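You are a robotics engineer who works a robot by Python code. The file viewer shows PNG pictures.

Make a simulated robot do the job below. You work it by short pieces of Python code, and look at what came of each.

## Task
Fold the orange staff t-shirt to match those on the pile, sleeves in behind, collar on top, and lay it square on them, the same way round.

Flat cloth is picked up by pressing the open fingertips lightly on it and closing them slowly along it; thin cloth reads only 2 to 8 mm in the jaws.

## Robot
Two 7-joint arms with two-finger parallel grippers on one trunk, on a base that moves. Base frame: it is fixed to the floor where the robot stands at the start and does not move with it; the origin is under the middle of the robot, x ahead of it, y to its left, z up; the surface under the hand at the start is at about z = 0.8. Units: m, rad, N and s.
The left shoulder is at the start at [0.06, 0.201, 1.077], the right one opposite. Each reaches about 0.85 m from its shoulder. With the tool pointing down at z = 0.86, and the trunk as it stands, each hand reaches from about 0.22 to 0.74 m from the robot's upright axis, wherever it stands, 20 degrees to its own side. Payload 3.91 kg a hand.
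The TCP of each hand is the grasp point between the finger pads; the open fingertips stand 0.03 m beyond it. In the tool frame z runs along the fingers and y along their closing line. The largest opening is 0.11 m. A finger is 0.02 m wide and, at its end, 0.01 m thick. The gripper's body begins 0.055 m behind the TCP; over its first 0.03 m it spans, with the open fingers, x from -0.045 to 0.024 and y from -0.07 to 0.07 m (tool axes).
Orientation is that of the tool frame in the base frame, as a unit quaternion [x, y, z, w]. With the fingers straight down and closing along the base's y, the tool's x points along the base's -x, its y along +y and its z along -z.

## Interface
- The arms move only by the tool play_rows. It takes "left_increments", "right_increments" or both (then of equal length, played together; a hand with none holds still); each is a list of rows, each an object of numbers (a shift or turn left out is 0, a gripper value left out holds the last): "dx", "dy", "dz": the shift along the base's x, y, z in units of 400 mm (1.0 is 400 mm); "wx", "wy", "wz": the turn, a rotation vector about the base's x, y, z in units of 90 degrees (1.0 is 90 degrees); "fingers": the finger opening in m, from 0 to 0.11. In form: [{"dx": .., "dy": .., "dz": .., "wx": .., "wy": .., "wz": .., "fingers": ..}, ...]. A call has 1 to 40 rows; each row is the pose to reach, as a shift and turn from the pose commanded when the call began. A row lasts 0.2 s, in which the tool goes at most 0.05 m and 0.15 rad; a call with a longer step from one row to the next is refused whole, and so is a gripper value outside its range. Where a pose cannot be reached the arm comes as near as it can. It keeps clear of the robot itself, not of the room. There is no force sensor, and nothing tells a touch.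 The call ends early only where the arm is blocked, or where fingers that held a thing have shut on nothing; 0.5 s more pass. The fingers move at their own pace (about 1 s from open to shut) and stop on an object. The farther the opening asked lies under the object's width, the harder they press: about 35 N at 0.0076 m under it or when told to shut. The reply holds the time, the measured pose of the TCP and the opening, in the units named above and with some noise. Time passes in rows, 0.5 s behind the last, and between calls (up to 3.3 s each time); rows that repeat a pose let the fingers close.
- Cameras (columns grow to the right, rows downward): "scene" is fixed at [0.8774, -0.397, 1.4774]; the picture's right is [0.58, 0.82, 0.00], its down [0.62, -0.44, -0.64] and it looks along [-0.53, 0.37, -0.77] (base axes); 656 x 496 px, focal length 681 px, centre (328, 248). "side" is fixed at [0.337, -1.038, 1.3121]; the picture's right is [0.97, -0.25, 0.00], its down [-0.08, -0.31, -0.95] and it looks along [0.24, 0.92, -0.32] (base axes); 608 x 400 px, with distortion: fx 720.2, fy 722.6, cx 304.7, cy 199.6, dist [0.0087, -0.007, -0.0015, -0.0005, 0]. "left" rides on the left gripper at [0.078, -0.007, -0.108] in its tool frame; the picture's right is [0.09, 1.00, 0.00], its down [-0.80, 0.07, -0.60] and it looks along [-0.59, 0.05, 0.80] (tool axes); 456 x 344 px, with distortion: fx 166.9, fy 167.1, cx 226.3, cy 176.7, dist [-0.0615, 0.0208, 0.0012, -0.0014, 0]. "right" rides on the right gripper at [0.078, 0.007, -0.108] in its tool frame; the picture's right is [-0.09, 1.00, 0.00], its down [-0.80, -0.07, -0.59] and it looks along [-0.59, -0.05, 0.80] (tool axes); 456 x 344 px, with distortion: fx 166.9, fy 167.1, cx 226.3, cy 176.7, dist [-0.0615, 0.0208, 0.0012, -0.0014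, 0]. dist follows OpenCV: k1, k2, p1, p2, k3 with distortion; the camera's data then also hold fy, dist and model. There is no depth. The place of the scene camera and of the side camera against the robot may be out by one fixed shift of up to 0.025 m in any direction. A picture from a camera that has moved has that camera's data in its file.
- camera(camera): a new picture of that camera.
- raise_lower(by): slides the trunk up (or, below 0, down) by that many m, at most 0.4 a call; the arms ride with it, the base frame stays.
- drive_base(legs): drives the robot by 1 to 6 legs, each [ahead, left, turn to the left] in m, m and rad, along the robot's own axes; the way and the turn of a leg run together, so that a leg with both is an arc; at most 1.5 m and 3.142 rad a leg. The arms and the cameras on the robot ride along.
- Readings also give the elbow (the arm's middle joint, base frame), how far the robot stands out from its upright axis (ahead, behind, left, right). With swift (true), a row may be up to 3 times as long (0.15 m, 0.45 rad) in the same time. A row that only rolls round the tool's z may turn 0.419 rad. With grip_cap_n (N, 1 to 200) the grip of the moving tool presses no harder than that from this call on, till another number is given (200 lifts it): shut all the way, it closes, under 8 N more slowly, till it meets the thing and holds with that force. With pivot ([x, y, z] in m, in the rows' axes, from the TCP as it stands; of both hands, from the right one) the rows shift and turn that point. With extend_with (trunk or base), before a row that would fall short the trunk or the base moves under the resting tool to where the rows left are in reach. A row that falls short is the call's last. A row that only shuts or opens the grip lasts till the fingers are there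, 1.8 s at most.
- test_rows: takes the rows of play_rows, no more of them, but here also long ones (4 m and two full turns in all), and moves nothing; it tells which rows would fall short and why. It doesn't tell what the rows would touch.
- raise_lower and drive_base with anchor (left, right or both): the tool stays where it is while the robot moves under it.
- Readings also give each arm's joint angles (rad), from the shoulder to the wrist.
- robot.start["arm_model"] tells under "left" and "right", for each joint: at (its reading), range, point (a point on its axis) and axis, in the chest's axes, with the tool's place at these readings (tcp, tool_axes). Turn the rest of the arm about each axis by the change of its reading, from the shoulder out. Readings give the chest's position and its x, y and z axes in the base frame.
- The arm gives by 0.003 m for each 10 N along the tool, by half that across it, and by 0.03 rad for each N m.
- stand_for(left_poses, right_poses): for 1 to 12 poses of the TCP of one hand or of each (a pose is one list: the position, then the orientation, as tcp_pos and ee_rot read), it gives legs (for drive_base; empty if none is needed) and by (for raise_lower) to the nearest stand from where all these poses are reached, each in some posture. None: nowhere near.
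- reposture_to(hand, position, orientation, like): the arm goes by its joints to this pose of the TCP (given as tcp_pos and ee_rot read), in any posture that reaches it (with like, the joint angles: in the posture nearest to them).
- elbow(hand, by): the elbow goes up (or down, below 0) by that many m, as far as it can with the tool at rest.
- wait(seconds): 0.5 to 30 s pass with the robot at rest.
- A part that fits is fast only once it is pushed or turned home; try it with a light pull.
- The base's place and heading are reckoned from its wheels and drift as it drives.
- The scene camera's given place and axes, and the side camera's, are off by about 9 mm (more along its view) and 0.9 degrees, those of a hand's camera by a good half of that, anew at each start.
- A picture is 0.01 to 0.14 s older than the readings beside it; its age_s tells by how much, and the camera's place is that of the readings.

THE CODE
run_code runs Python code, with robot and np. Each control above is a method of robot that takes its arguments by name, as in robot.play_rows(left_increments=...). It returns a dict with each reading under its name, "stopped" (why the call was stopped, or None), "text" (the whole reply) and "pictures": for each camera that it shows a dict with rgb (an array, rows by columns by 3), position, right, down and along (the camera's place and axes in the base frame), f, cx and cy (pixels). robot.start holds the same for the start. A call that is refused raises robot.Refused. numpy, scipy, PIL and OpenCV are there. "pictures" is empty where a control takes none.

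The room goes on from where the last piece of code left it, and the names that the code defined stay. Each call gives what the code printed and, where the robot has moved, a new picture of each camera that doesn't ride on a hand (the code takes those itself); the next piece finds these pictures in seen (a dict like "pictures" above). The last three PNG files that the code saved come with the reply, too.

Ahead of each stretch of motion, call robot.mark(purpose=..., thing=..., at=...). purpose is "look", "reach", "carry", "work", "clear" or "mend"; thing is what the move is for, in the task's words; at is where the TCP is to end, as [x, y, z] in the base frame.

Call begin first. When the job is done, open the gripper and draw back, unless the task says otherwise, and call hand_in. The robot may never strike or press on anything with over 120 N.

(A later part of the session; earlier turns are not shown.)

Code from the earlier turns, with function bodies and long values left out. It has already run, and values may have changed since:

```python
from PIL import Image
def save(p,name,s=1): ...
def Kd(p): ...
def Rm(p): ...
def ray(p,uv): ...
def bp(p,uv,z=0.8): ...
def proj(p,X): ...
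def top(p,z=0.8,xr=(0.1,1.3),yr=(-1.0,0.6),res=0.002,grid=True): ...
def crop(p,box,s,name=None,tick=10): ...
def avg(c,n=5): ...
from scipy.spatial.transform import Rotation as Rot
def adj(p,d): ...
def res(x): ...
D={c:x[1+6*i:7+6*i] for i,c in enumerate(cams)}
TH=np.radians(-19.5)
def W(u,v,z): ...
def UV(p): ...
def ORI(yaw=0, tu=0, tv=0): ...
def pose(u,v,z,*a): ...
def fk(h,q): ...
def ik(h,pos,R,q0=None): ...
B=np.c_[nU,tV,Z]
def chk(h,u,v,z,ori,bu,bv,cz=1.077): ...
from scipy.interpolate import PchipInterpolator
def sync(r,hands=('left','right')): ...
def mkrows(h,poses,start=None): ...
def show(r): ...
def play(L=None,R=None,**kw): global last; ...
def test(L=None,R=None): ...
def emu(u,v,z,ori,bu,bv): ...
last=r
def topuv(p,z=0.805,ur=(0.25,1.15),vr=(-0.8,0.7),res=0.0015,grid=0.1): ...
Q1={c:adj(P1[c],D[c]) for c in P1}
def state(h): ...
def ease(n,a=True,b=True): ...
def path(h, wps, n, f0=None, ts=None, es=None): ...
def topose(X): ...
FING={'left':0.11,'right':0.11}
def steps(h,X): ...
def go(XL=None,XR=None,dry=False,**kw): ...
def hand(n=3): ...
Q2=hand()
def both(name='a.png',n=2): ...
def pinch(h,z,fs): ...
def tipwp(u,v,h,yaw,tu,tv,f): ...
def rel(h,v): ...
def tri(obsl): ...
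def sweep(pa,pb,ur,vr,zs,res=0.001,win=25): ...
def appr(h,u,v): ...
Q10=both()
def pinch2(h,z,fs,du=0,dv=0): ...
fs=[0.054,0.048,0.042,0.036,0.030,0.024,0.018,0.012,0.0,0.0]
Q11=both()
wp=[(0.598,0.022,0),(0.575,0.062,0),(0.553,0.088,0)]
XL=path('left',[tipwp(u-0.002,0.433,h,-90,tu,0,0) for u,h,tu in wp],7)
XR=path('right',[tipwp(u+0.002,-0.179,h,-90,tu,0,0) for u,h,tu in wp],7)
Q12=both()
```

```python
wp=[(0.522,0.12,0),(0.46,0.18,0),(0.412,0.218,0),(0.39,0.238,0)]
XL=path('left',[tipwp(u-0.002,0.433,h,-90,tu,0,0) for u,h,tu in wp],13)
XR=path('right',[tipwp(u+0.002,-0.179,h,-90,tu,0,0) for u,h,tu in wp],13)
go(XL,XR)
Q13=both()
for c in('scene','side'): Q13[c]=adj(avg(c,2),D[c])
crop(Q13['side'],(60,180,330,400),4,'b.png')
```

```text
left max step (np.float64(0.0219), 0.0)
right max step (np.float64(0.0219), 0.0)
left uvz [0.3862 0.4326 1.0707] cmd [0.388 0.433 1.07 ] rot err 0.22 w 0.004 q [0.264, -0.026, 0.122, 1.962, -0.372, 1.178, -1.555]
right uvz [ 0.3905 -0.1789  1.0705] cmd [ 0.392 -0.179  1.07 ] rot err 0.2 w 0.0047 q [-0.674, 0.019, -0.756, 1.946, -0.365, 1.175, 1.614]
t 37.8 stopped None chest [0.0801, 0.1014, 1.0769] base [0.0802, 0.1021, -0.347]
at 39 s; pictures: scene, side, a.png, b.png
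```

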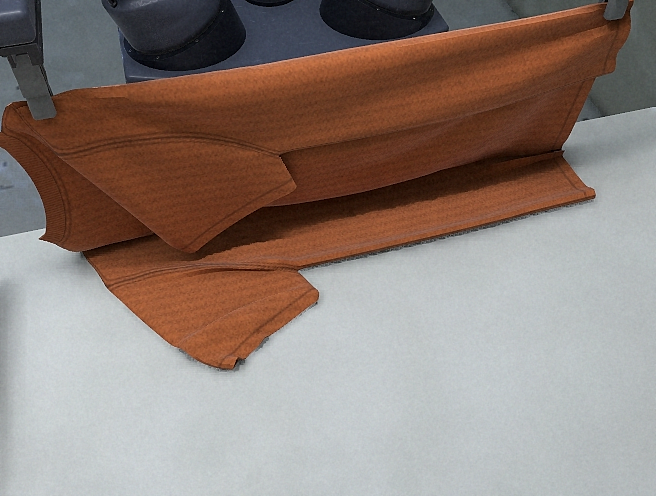

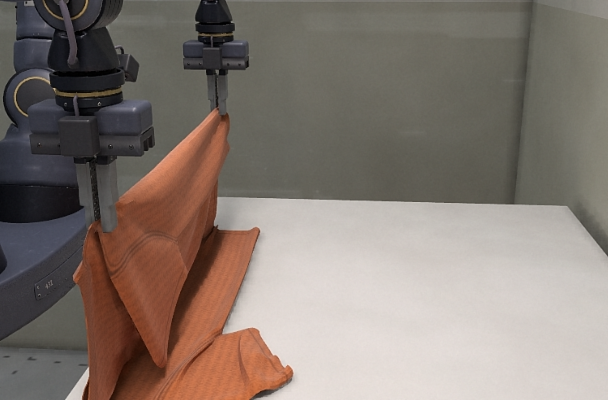

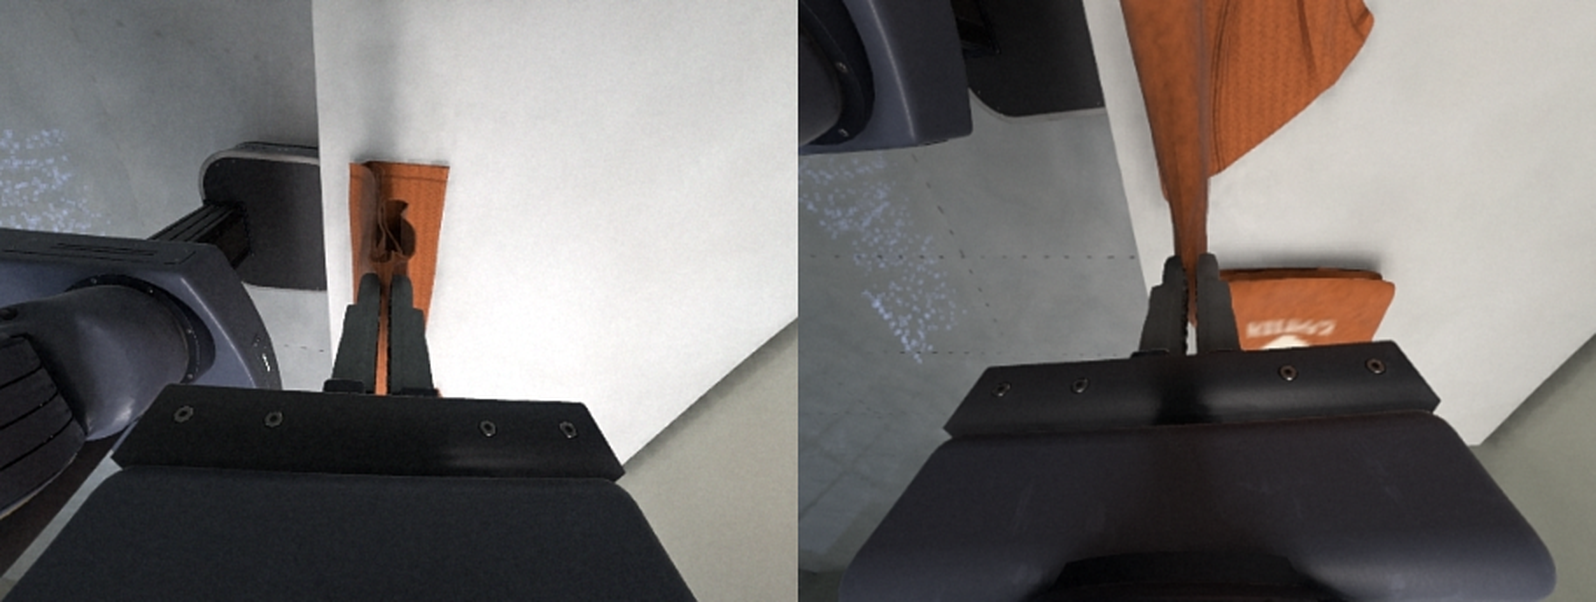

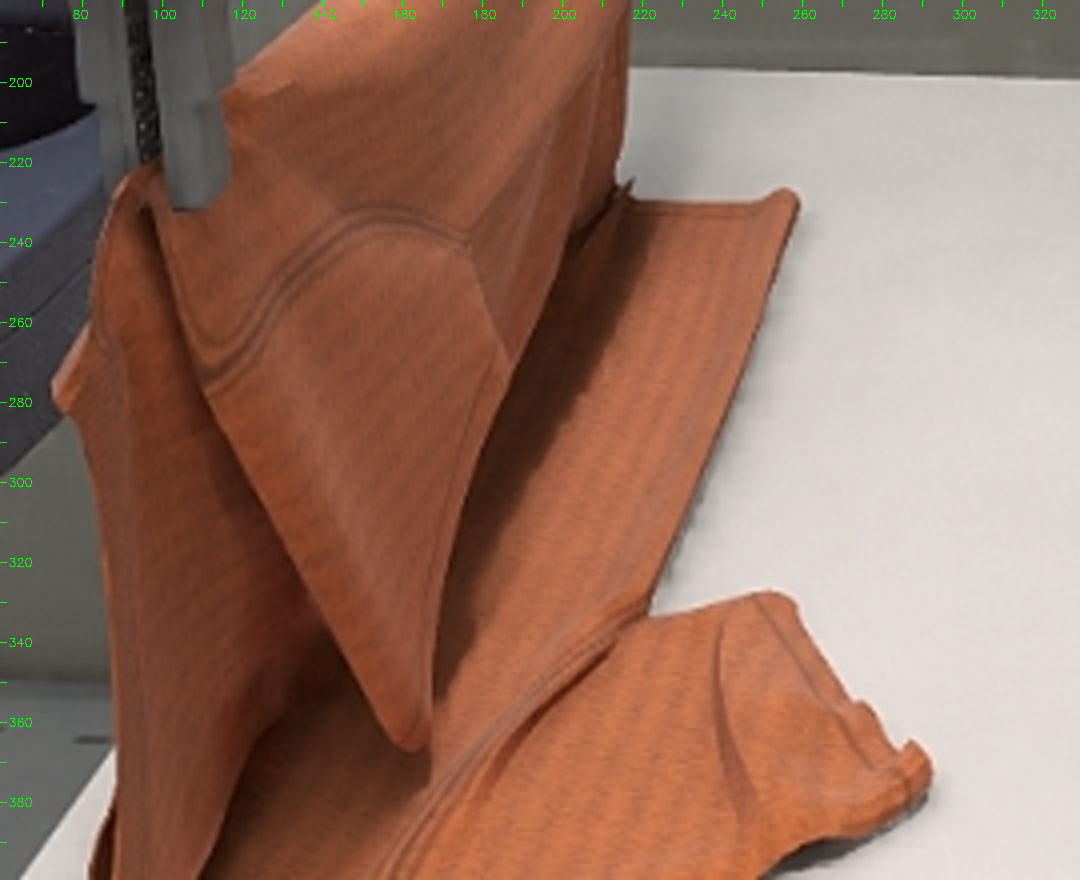

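```python
for c in('scene','side'): Q13[c]=adj(avg(c,5),D[c])
crop(Q13['scene'],(0,80,360,390),3.5,'a.png')
print('tip2',tri([(Q13['scene'],(189,253.5)),(Q13['side'],(162,367))]))
print('pit2',tri([(Q13['scene'],(280,154)),(Q13['side'],(176.5,239))]))
print('slow2',tri([(Q13['scene'],(296,187)),(Q13['side'],(187,270))]))
print('pit1',tri([(Q13['scene'],(301,269)),(Q13['side'],(221,332))]))
print('tip1',tri([(Q13['scene'],(232,368)),(Q13['side'],(291,375))]))
print('hem1',tri([(Q13['scene'],(595,193)),(Q13['side'],(258,229))]))
```

```text
tip2 (array([ 0.41407148, -0.07730398,  0.82055989]), [0.7, 0.6])
pit2 (array([0.40769384, 0.04355258, 0.94602109]), [0.5, 0.3])
slow2 (array([0.41455248, 0.05846241, 0.8950121 ]), [0.8, 0.7])
pit1 (array([0.46189769, 0.04956018, 0.80378728]), [0.2, 0.1])
tip1 (array([ 0.57465423, -0.05711299,  0.80567182]), [0.2, 0.1])
hem1 (array([0.45026484, 0.45610963, 0.80946536]), [0.4, 0.4])
at 39 s; pictures: a.png
```

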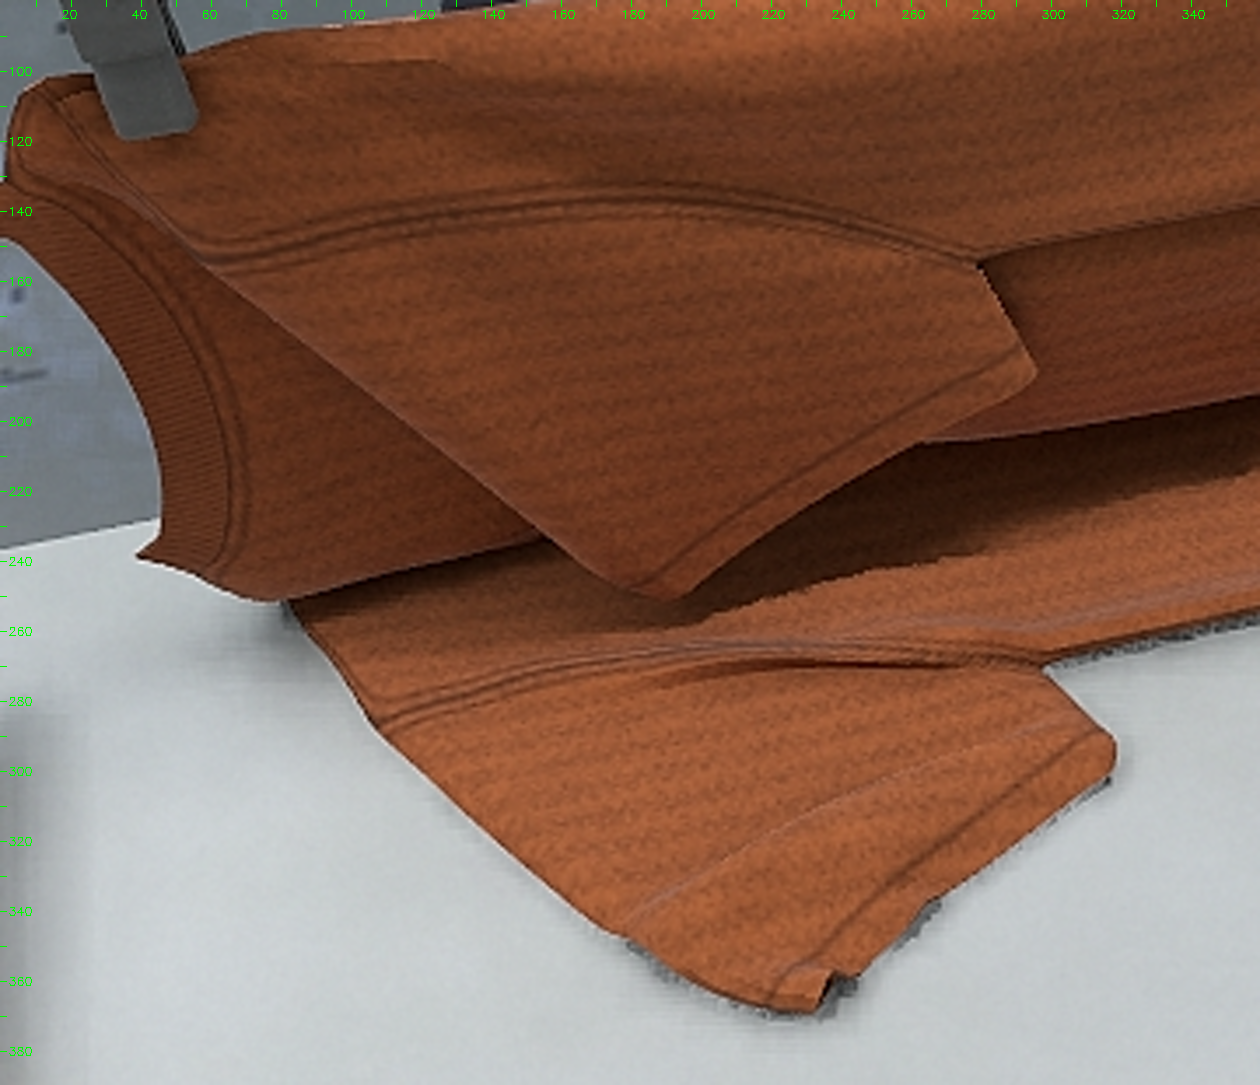

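```python
robot.mark(purpose='work',thing='orange staff t-shirt, far side and sleeve',at=list(map(float,W(0.627,-0.179,0.838))))
wp=[(0.42,0.227,-2),(0.447,0.206,-4),(0.478,0.163,-7)]
XL=path('left',[tipwp(u-0.002,0.433,h,-90,tu,0,0) for u,h,tu in wp],8)
XR=path('right',[tipwp(u+0.002,-0.179,h,-90,tu,0,0) for u,h,tu in wp],8)
go(XL,XR)
Q14=both()
for c in('scene','side'): Q14[c]=adj(avg(c,2),D[c])
crop(Q14['scene'],(0,140,360,430),3.5,'b.png')
```

```text
left max step (np.float64(0.0196), 0.019)
right max step (np.float64(0.0196), 0.019)
left uvz [0.4782 0.4331 0.9948] cmd [0.4797 0.433  0.9948] rot err 0.27 w 0.004 q [0.246, 0.401, 0.105, 1.698, -0.445, 1.155, -1.477]
right uvz [ 0.4824 -0.1784  0.9955] cmd [ 0.4837 -0.179   0.9948] rot err 0.36 w 0.0047 q [-0.398, 0.52, -0.696, 1.674, -0.049, 1.087, 1.36]
t 41.4 stopped None chest [0.081, 0.1012, 1.0769] base [0.0802, 0.102, -0.347]
at 42 s; pictures: scene, side, a.png, b.png
```

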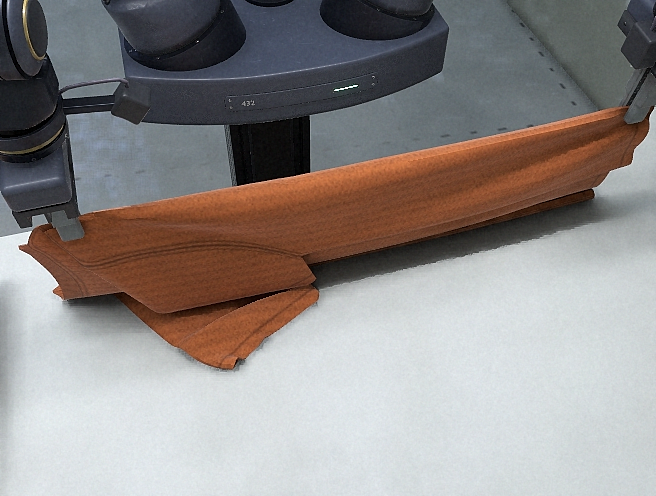

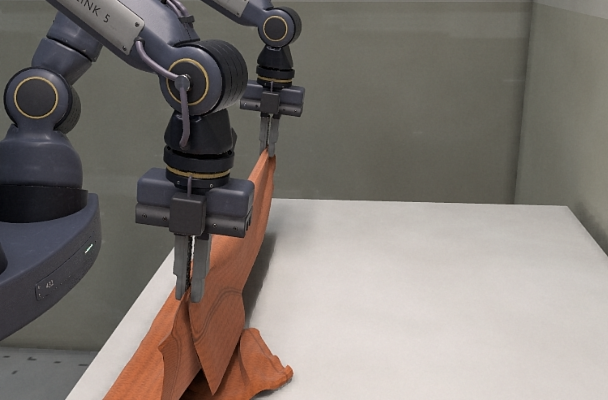

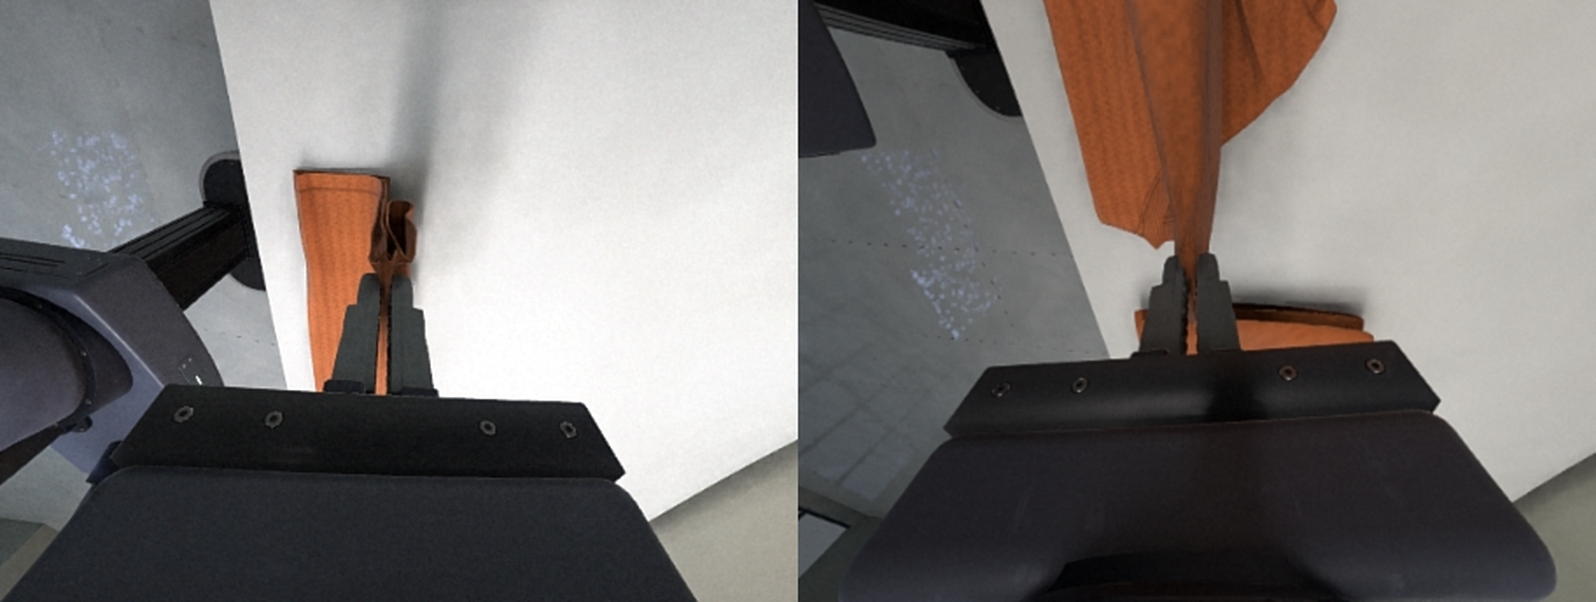

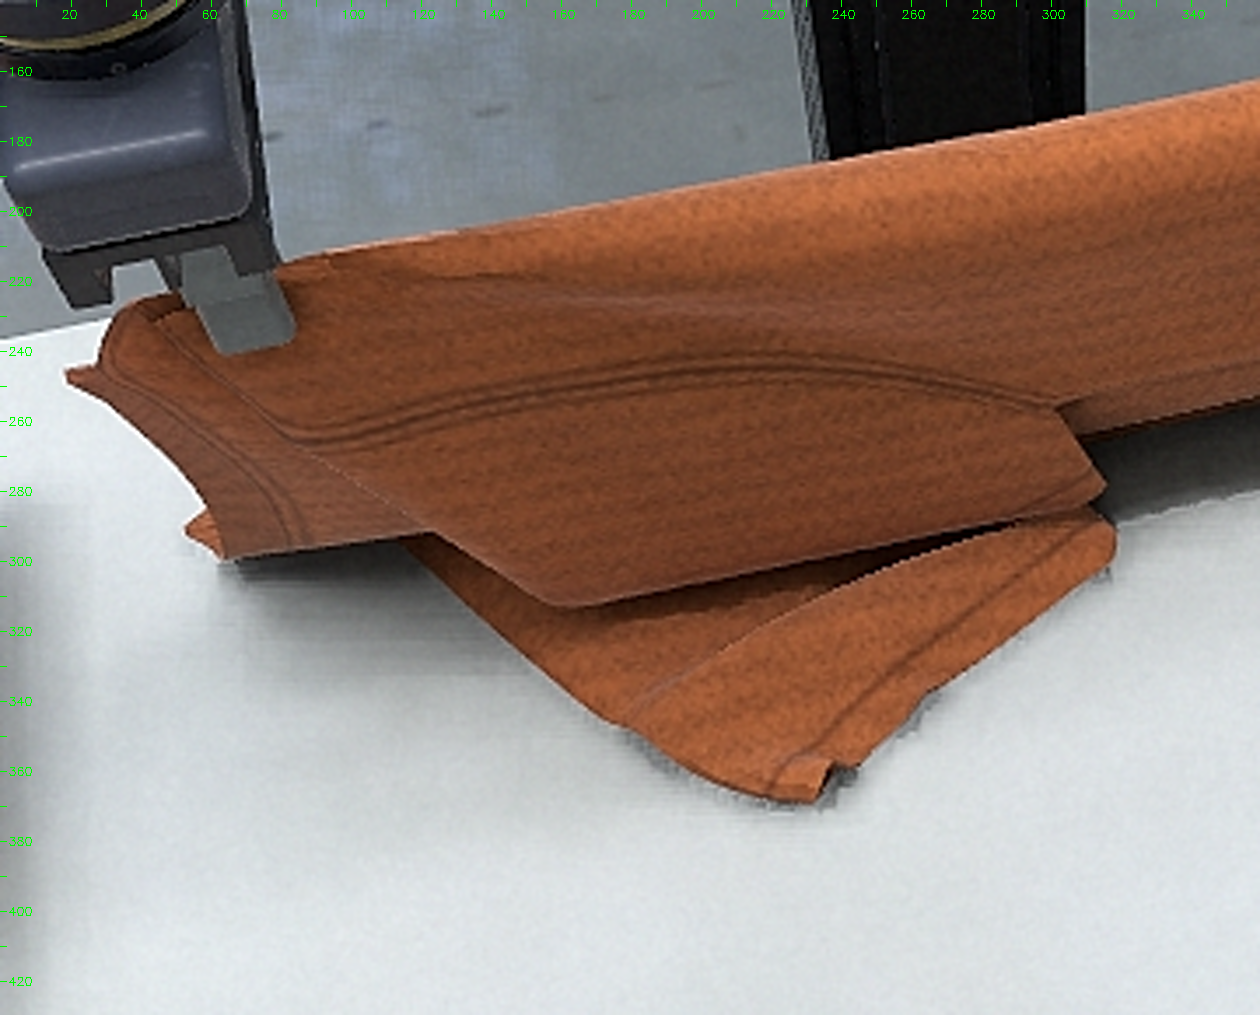

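```python
wp=[(0.517,0.107,-12),(0.557,0.072,-17),(0.586,0.045,-22),(0.603,0.023,-26),(0.611,0.011,-28)]
XL=path('left',[tipwp(u-0.001,0.433,h,-90,tu,0,0) for u,h,tu in wp],15)
XR=path('right',[tipwp(u+0.001,-0.179,h,-90,tu,0,0) for u,h,tu in wp],15)
r=go(XL,XR,dry=True)
def four(name='b.png',z=0.808,ur=(0.28,0.75),vr=(-0.3,0.52)):
    Q=both()
    for c in('scene','side'): Q[c]=adj(avg(c,3),D[c])
    Image.fromarray(np.vstack([np.hstack([topuv(Q[c],z,ur,vr,0.0011,0.05) for c in cs]) for cs in(('left','right'),('scene','side'))])).save(name)
    return Q
if 'every row is in reach' in r['text']:
    go(XL,XR)
    Q15=four()
```

```text
left max step (np.float64(0.0184), 0.035)
right max step (np.float64(0.0183), 0.035)
every row is in reach
left max step (np.float64(0.0184), 0.035)
right max step (np.float64(0.0183), 0.035)
left uvz [0.6228 0.4333 0.8409] cmd [0.6241 0.433  0.8395] rot err 0.31 w 0.004 q [0.223, 1.309, 0.049, 0.574, -0.443, 1.691, -1.627]
right uvz [ 0.6256 -0.1785  0.8409] cmd [ 0.6261 -0.179   0.8395] rot err 0.16 w 0.0047 q [0.042, 1.398, -0.545, 0.492, 0.103, 1.709, 1.372]
t 45.5 stopped None chest [0.0823, 0.1007, 1.077] base [0.0802, 0.1021, -0.347]
at 46 s; pictures: scene, side, a.png, b.png
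```

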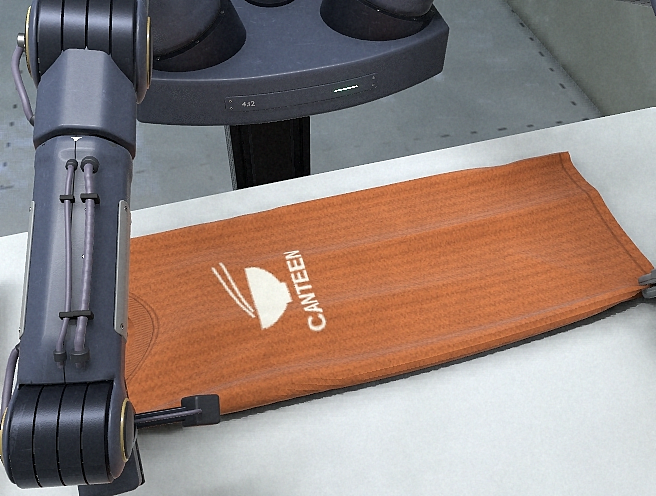

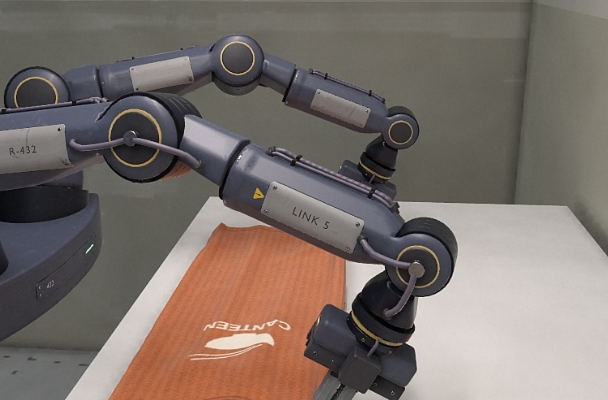

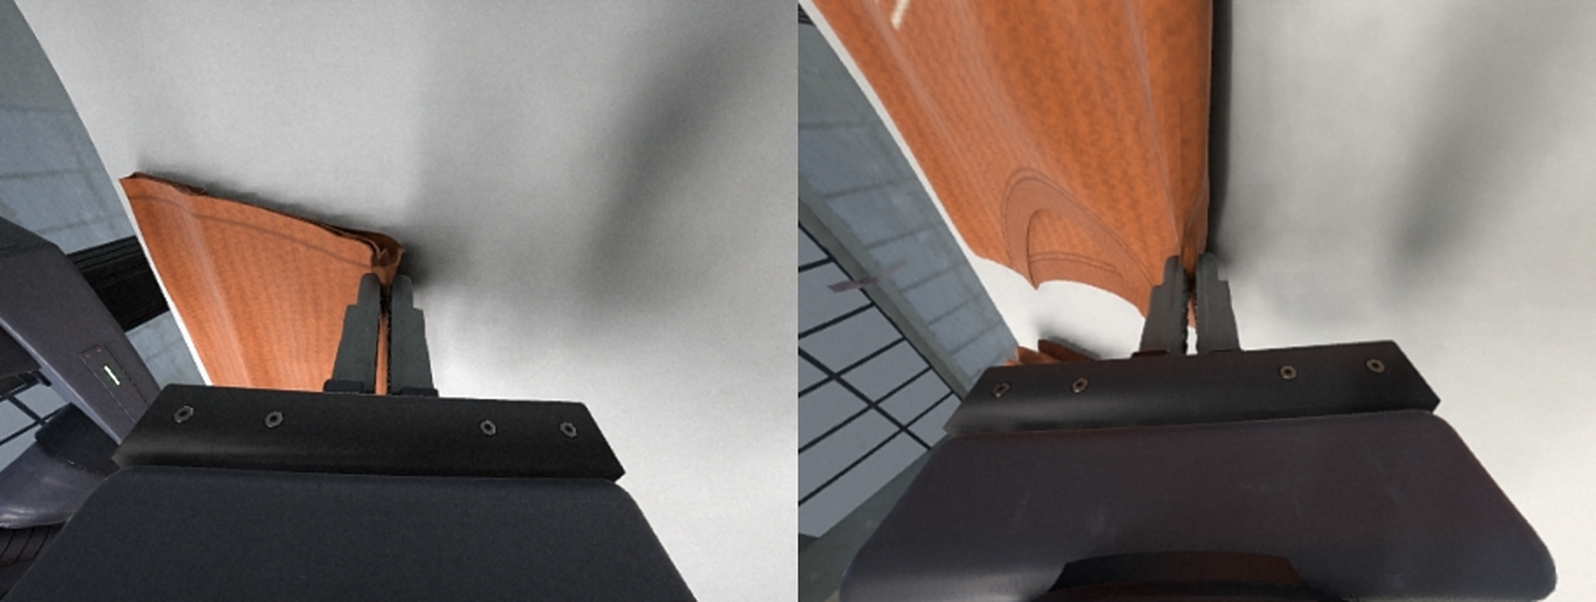

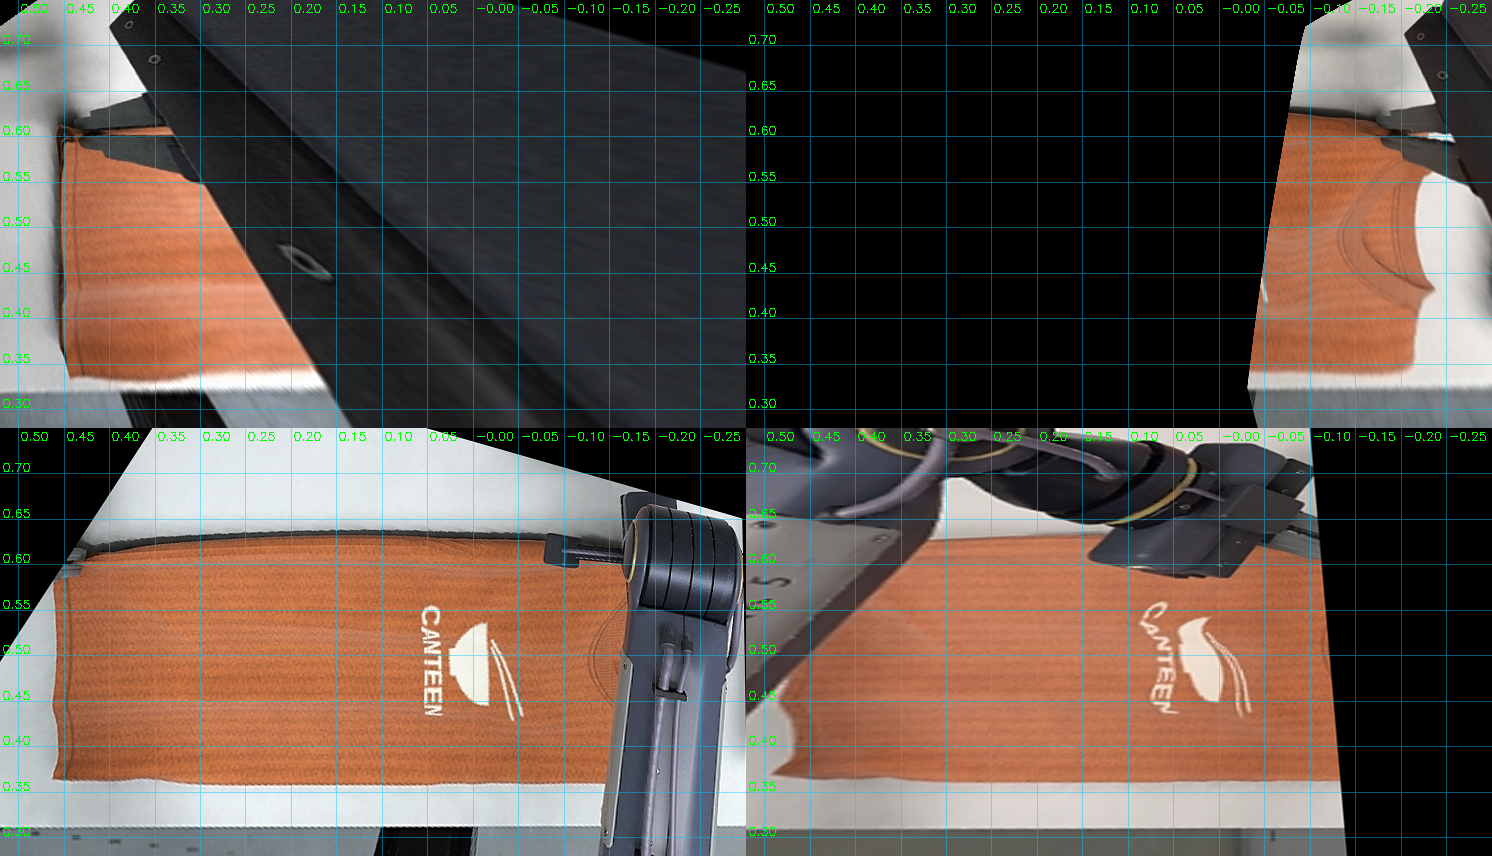

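```python
def chk2(h,p_uvz,ori,bu,bv,hd,cz=1.077,q0=None):
    Rb=Rot.from_rotvec([0,0,np.radians(hd)]).as_matrix()
    pos=Rb.T@np.array([p_uvz[0]-bu,p_uvz[1]-bv,p_uvz[2]-cz])
    q,e=ik(h,pos,Rb.T@B.T@ORI(*ori).as_matrix(),q0); return q,e
qL=np.array([-0.4,0.8,0,1.2,-0.3,1.1,-2.5]);qR=np.array([0.5,0.3,0,1.8,-0.3,1.0,-0.5])
print('pick')
for z in [0.83,1.0,1.25]:
    for du in([0] if z<1.2 else [0,-0.05]):
        a=chk2('left',(0.612+du,0.125,z),(-180,0,0),0.04,0.12,0,q0=qL); b=chk2('right',(0.388+du,0.125,z),(0,0,0),0.04,0.12,0,q0=qR)
        print(z,du,a[0].round(2),round(a[1],3),b[0].round(2),round(b[1],3))
for hd,bu,bv in [(-20,0.04,-0.42),(-30,0.03,-0.38),(-40,0.02,-0.33),(-40,0.02,-0.38)]:
    print('stand',hd,bu,bv)
    for v,z,tv in [(-0.68,1.245,-20),(-0.50,1.05,-35),(-0.31,0.89,-50),(-0.26,0.93,-45)]:
        a=chk2('left',(0.625,v,z),(-180,0,tv),bu,bv,hd,q0=qL); b=chk2('right',(0.40,v,z),(0,0,tv),bu,bv,hd,q0=qR)
        print(' ',v,a[0].round(2),round(a[1],3),b[0].round(2),round(b[1],3))
Image.fromarray(np.hstack([topuv(q,0.858,(0.33,0.73),(-0.70,-0.25),0.0008,0.05) for q in (Q13['right'],Q1['right'])])).save('a.png')
Image.fromarray(np.vstack([topuv(Q1['right'],0.802,(0.0,1.3),(-1.6,-0.2),0.002),topuv(Q2['right'],0.0,(-0.6,0.7),(-1.6,-0.2),0.002)])).save('b.png')
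```

```text
pick
0.83 0 [-0.34  1.24 -0.03  1.12 -0.37  0.94 -2.57] 0.0 [-0.83  1.   -0.33  1.98 -0.01  0.4   0.63] 0.0
1.0 0 [-0.42  0.98 -0.    1.04 -0.33  1.29 -2.6 ] 0.0 [-0.61  0.55  0.09  1.9  -0.38  0.96  0.96] 0.0
1.25 0 [-0.61  0.99 -0.39  0.29 -0.    1.96 -2.78] 0.012 [-0.64  0.39  0.29  1.3  -0.32  1.76  0.91] 0.0
1.25 -0.05 [-0.64  0.86 -0.19  0.5  -0.18  1.96 -2.68] 0.0 [-0.63  0.3   0.4   1.42 -0.3   1.74  1.02] 0.0
stand -20 0.04 -0.42
  -0.68 [-0.48  1.11  0.16  0.08 -0.23  1.76 -2.35] 0.019 [-0.48  0.38  0.23  1.29 -0.69  1.83  0.28] 0.0
  -0.5 [ 0.09  0.63  0.19  1.39  0.13  0.93 -2.84] 0.0 [-0.95  0.83  0.02  1.53 -0.66  1.54  0.87] 0.0
  -0.31 [ 1.22  1.18  1.2   1.51 -0.6   0.96 -2.95] 0.0 [-1.27  1.65 -0.13  0.73 -0.48  1.81  0.96] 0.0
  -0.26 [ 1.28  1.05  1.24  1.48 -0.57  1.09 -2.95] 0.0 [-1.36  1.73 -0.43  0.43 -0.15  1.96  0.81] 0.0
stand -30 0.03 -0.38
  -0.68 [-0.36  1.07  0.14  0.08 -0.24  1.76 -2.31] 0.017 [-0.59  0.53  0.14  1.1  -0.69  1.79  0.1 ] 0.0
  -0.5 [ 0.17  0.55  0.12  1.44  0.19  0.89 -2.84] 0.0 [-0.98  0.88  0.02  1.45 -0.72  1.51  0.74] 0.0
  -0.31 [ 1.41  1.11  1.21  1.6  -0.55  0.88 -2.95] 0.0 [-1.34  1.64 -0.12  0.76 -0.54  1.75  0.88] 0.0
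  -0.26 [ 1.49  0.98  1.27  1.57 -0.52  1.01 -2.95] 0.0 [-1.38  1.67 -0.11  0.51 -0.48  1.89  0.81] 0.0
stand -40 0.02 -0.33
  -0.68 [-0.24  1.03  0.13  0.08 -0.26  1.74 -2.27] 0.019 [-0.67  0.72  0.04  0.83 -0.65  1.78 -0.11] 0.0
  -0.5 [ 0.24  0.49  0.05  1.46  0.24  0.85 -2.83] 0.0 [-1.    0.94  0.02  1.36 -0.76  1.46  0.59] 0.0
  -0.31 [ 1.57  1.06  1.22  1.66 -0.5   0.78 -2.95] 0.0 [-1.39  1.61 -0.11  0.83 -0.61  1.65  0.81] 0.0
  -0.26 [ 1.67  0.93  1.29  1.65 -0.46  0.92 -2.95] 0.0 [-1.44  1.62 -0.09  0.64 -0.54  1.77  0.75] 0.0
stand -40 0.02 -0.38
  -0.68 [-0.2   0.98  0.09  0.08 -0.21  1.84 -2.33] 0.005 [-0.75  0.72  0.06  0.87 -0.65  1.81 -0.01] 0.0
  -0.5 [ 0.33  0.41  0.04  1.53  0.28  0.89 -2.95] 0.0 [-1.1   1.    0.01  1.28 -0.71  1.51  0.62] 0.0
  -0.31 [ 1.7   1.14  1.35  1.62 -0.61  0.94 -2.95] 0.0 [-1.45  1.76 -0.12  0.53 -0.56  1.81  0.75] 0.0
  -0.26 [ 1.79  1.03  1.42  1.59 -0.58  1.07 -2.95] 0.0 [-1.54  1.83 -0.62  0.22 -0.01  1.96  0.61] 0.003
at 46 s; pictures: a.png, b.png
```

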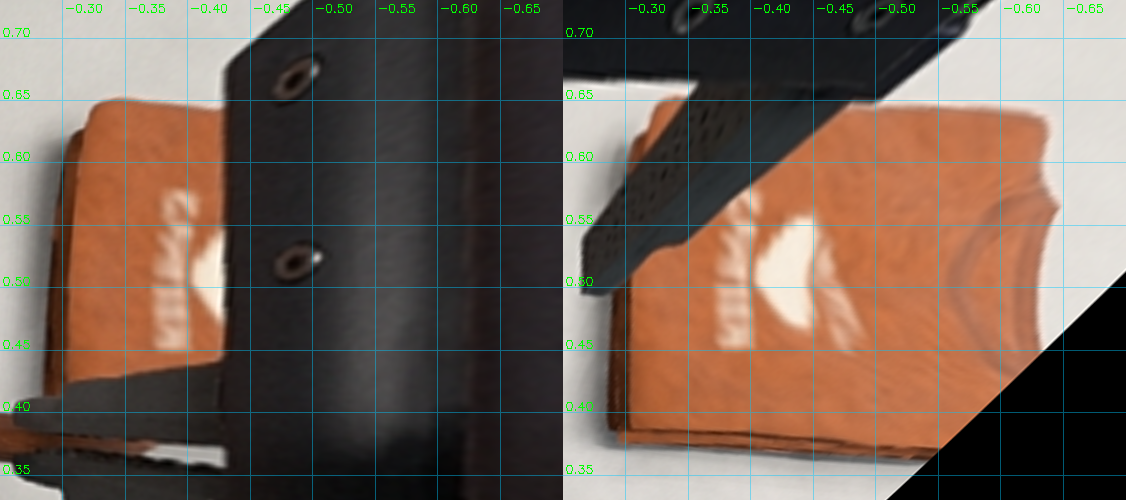

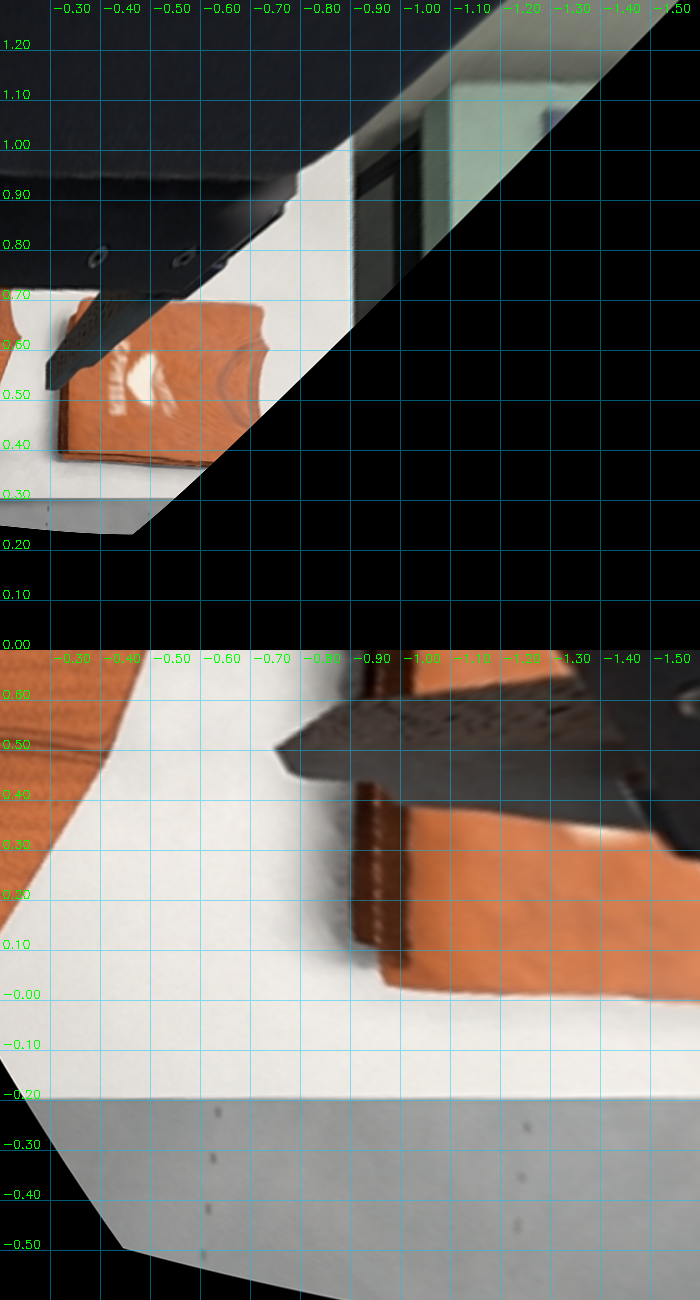

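```python
bnow=UV([*last['robot x, y, heading'][:2],0])[:2]; hnow=np.degrees(last['robot x, y, heading'][2]-TH)
print(bnow,hnow)
def emu2(u,v,z,ori,st,dz=0):
    bu,bv,hd=st; Rz=Rot.from_rotvec([0,0,np.radians(hnow-hd)])
    p=Rz.apply(W(u-bu,v-bv,z-dz))+W(*bnow,0)
    return (p,Rz*ORI(*ori),0.0)
here=(bnow[0],bnow[1],hnow)
def plan(yawL,st,dz,tvend=-45):
    L=[];R=[]
    for (z,du) in[(0.95,0),(0.83,0),(1.05,0),(1.23,-0.04)]:
        L.append(emu2(0.612+du,0.12,z,(yawL,0,0),here,dz if z>1.1 else 0)); R.append(emu2(0.388+du,0.12,z,(0,0,0),here,dz if z>1.1 else 0))
    for v,z,tv in [(-0.66,1.23,-15),(-0.49,1.04,-30),(-0.315,0.89,tvend),(-0.27,0.92,tvend+5)]:
        L.append(emu2(0.63,v-0.005,z,(yawL,0,tv),st,dz)); R.append(emu2(0.405,v,z,(0,0,tv),st,dz))
    return L,R
for yawL in [0,-179]:
  for st in [(0.06,-0.42,-15),(0.06,-0.38,-30),(0.05,-0.33,-40)]:
    print('==',yawL,st); test(*plan(yawL,st,0.06))
```

```text
[0.04151817 0.12301501] -0.38163549103956573
== 0 (0.06, -0.42, -15)
left hand would fall short: row 5 (row 5: joint 4 at its end (1 is at the shoulder); short by 0.01 m and 0.017 rad; another posture of the arm reaches the last pose; with extend_with the robot looks for a place from which the rows are in reach)
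== 0 (0.06, -0.38, -30)
left hand would fall short: row 7 (row 7: the arm would meet the other arm; short by 0.013 m and 0.017 rad; another posture of the arm reaches the last pose; with extend_with the robot looks for a place from which the rows are in reach)
== 0 (0.05, -0.33, -40)
left hand would fall short: row 7 (row 7: the arm would meet the other arm; short by 0.036 m and 0.035 rad; another posture of the arm reaches the last pose; with extend_with the robot looks for a place from which the rows are in reach)
== -179 (0.06, -0.42, -15)
left hand would fall short: row 5 (row 5: joint 4 at its end (1 is at the shoulder); short by 0.01 m and 0.017 rad; another posture of the arm reaches the last pose; with extend_with the robot looks for a place from which the rows are in reach)
== -179 (0.06, -0.38, -30)
left hand would fall short: row 7 (row 7: the arm would meet the other arm; short by 0.013 m and 0.017 rad; another posture of the arm reaches the last pose; with extend_with the robot looks for a place from which the rows are in reach)
== -179 (0.05, -0.33, -40)
left hand would fall short: row 7 (row 7: the arm would meet the other arm; short by 0.036 m and 0.035 rad; another posture of the arm reaches the last pose; with extend_with the robot looks for a place from which the rows are in reach)
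at 46 s; pictures: scene, side
```

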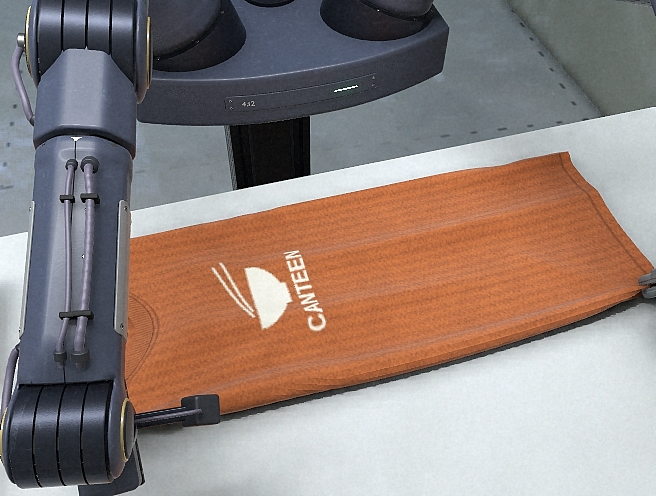

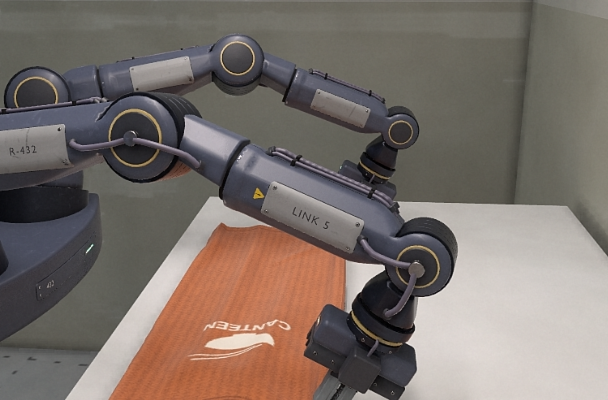

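```python
def tq(L,R):
    r=robot.test_rows(left_increments=mkrows('left',L),right_increments=mkrows('right',R)); return r['text'][:150]
for tv in[-35,-45]:
  for st in [(0.06,-0.46,0),(0.06,-0.50,0),(0.06,-0.45,-10),(0.06,-0.48,-10),(0.07,-0.44,-15),(0.07,-0.47,-15),(0.06,-0.42,-22),(0.06,-0.45,-22),(0.06,-0.42,-30)]:
    print(tv,st,tq(*plan(0,st,0.06,tv)))
```

```text
-35 (0.06, -0.46, 0) left hand would fall short: row 5 (row 5: joint 4 at its end (1 is at the shoulder); short by 0.067 m and 0.087 rad; another posture of the arm reache
-35 (0.06, -0.5, 0) left hand would fall short: row 5 (row 5: joint 4 at its end (1 is at the shoulder); short by 0.026 m and 0.035 rad; another posture of the arm reache
-35 (0.06, -0.45, -10) left hand would fall short: row 5 (row 5: joint 4 at its end (1 is at the shoulder); short by 0.01 m and 0.017 rad; another posture of the arm reaches
-35 (0.06, -0.48, -10) every row is in reach
-35 (0.07, -0.44, -15) every row is in reach
-35 (0.07, -0.47, -15) every row is in reach
-35 (0.06, -0.42, -22) every row is in reach
-35 (0.06, -0.45, -22) every row is in reach
-35 (0.06, -0.42, -30) left hand would fall short: row 7 (row 7: the arm would meet the other arm; short by 0.013 m and 0.0 rad; another posture of the arm reaches the last 
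-45 (0.06, -0.46, 0) left hand would fall short: row 5 (row 5: joint 4 at its end (1 is at the shoulder); short by 0.067 m and 0.087 rad; another posture of the arm reache
-45 (0.06, -0.5, 0) left hand would fall short: row 5 (row 5: joint 4 at its end (1 is at the shoulder); short by 0.026 m and 0.035 rad; another posture of the arm reache
-45 (0.06, -0.45, -10) left hand would fall short: row 5 (row 5: joint 4 at its end (1 is at the shoulder); short by 0.01 m and 0.017 rad; another posture of the arm reaches
-45 (0.06, -0.48, -10) every row is in reach
-45 (0.07, -0.44, -15) every row is in reach
-45 (0.07, -0.47, -15) every row is in reach
-45 (0.06, -0.42, -22) every row is in reach
-45 (0.06, -0.45, -22) every row is in reach
-45 (0.06, -0.42, -30) every row is in reach
at 46 s; pictures: scene, side
```

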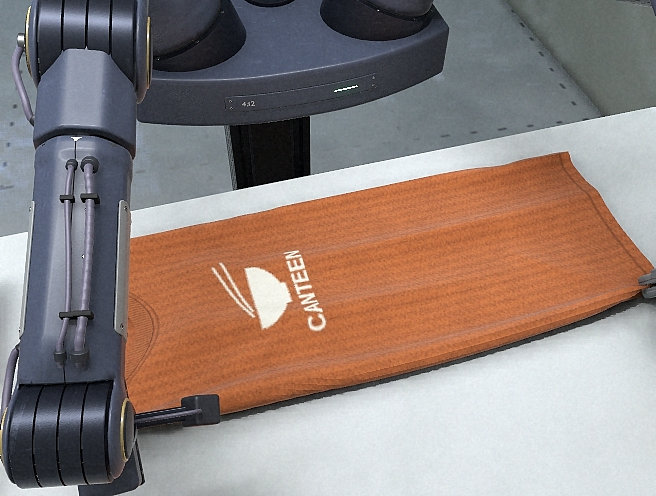

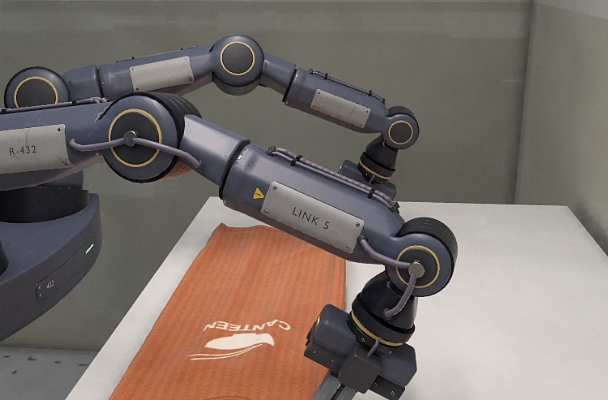

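```python
def rel2(h,v,goal):
    s=state(h)
    A=[np.r_[s[0]-0.001,v,s[2]+0.002,s[3:],0.016],np.r_[s[0]-0.001,v,s[2]+0.004,s[3:],0.028],np.r_[s[0]-0.001,v,s[2]+0.004,s[3:],0.028]]
    sg=np.sign(goal[1]-v)
    K=np.array([A[-1],tipwp(0.634,v,0.04,-90,-22,0,0.03),tipwp(0.625,v+sg*0.015,0.085,-82,-13,0,0.04),goal])
    X=PchipInterpolator([0,0.16,0.32,1],K)(ease(21))
    return np.vstack([A,X])
XL=rel2('left',0.433,(0.612,0.15,0.95,0,0,0,0.07));XR=rel2('right',-0.179,(0.39,0.10,0.95,0,0,0,0.07))
r=go(XL,XR,dry=True)
if 'every row is in reach' in r['text'] and max(steps('left',XL)[1],steps('right',XR)[1])<0.15:
    robot.mark(purpose='clear',thing='orange staff t-shirt',at=list(map(float,W(*XR[-1][:3]))))
    go(XL,XR)
    Q16=four(z=0.812)
```

```text
left max step (np.float64(0.0252), 0.128)
right max step (np.float64(0.0336), 0.128)
every row is in reach
left max step (np.float64(0.0252), 0.128)
right max step (np.float64(0.0336), 0.128)
left uvz [0.6105 0.1503 0.9506] cmd [0.612 0.15  0.95 ] rot err 0.26 w 0.0698 q [-0.456, 0.983, -0.208, 1.182, -0.175, 1.11, 0.431]
right uvz [0.3889 0.1003 0.9509] cmd [0.39 0.1  0.95] rot err 0.27 w 0.0704 q [-0.78, 0.606, -0.206, 2.009, -0.26, 0.75, 0.792]
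t 51.2 stopped None chest [0.0811, 0.101, 1.0769] base [0.0802, 0.1021, -0.347]
at 51 s; pictures: scene, side, a.png, b.png
```

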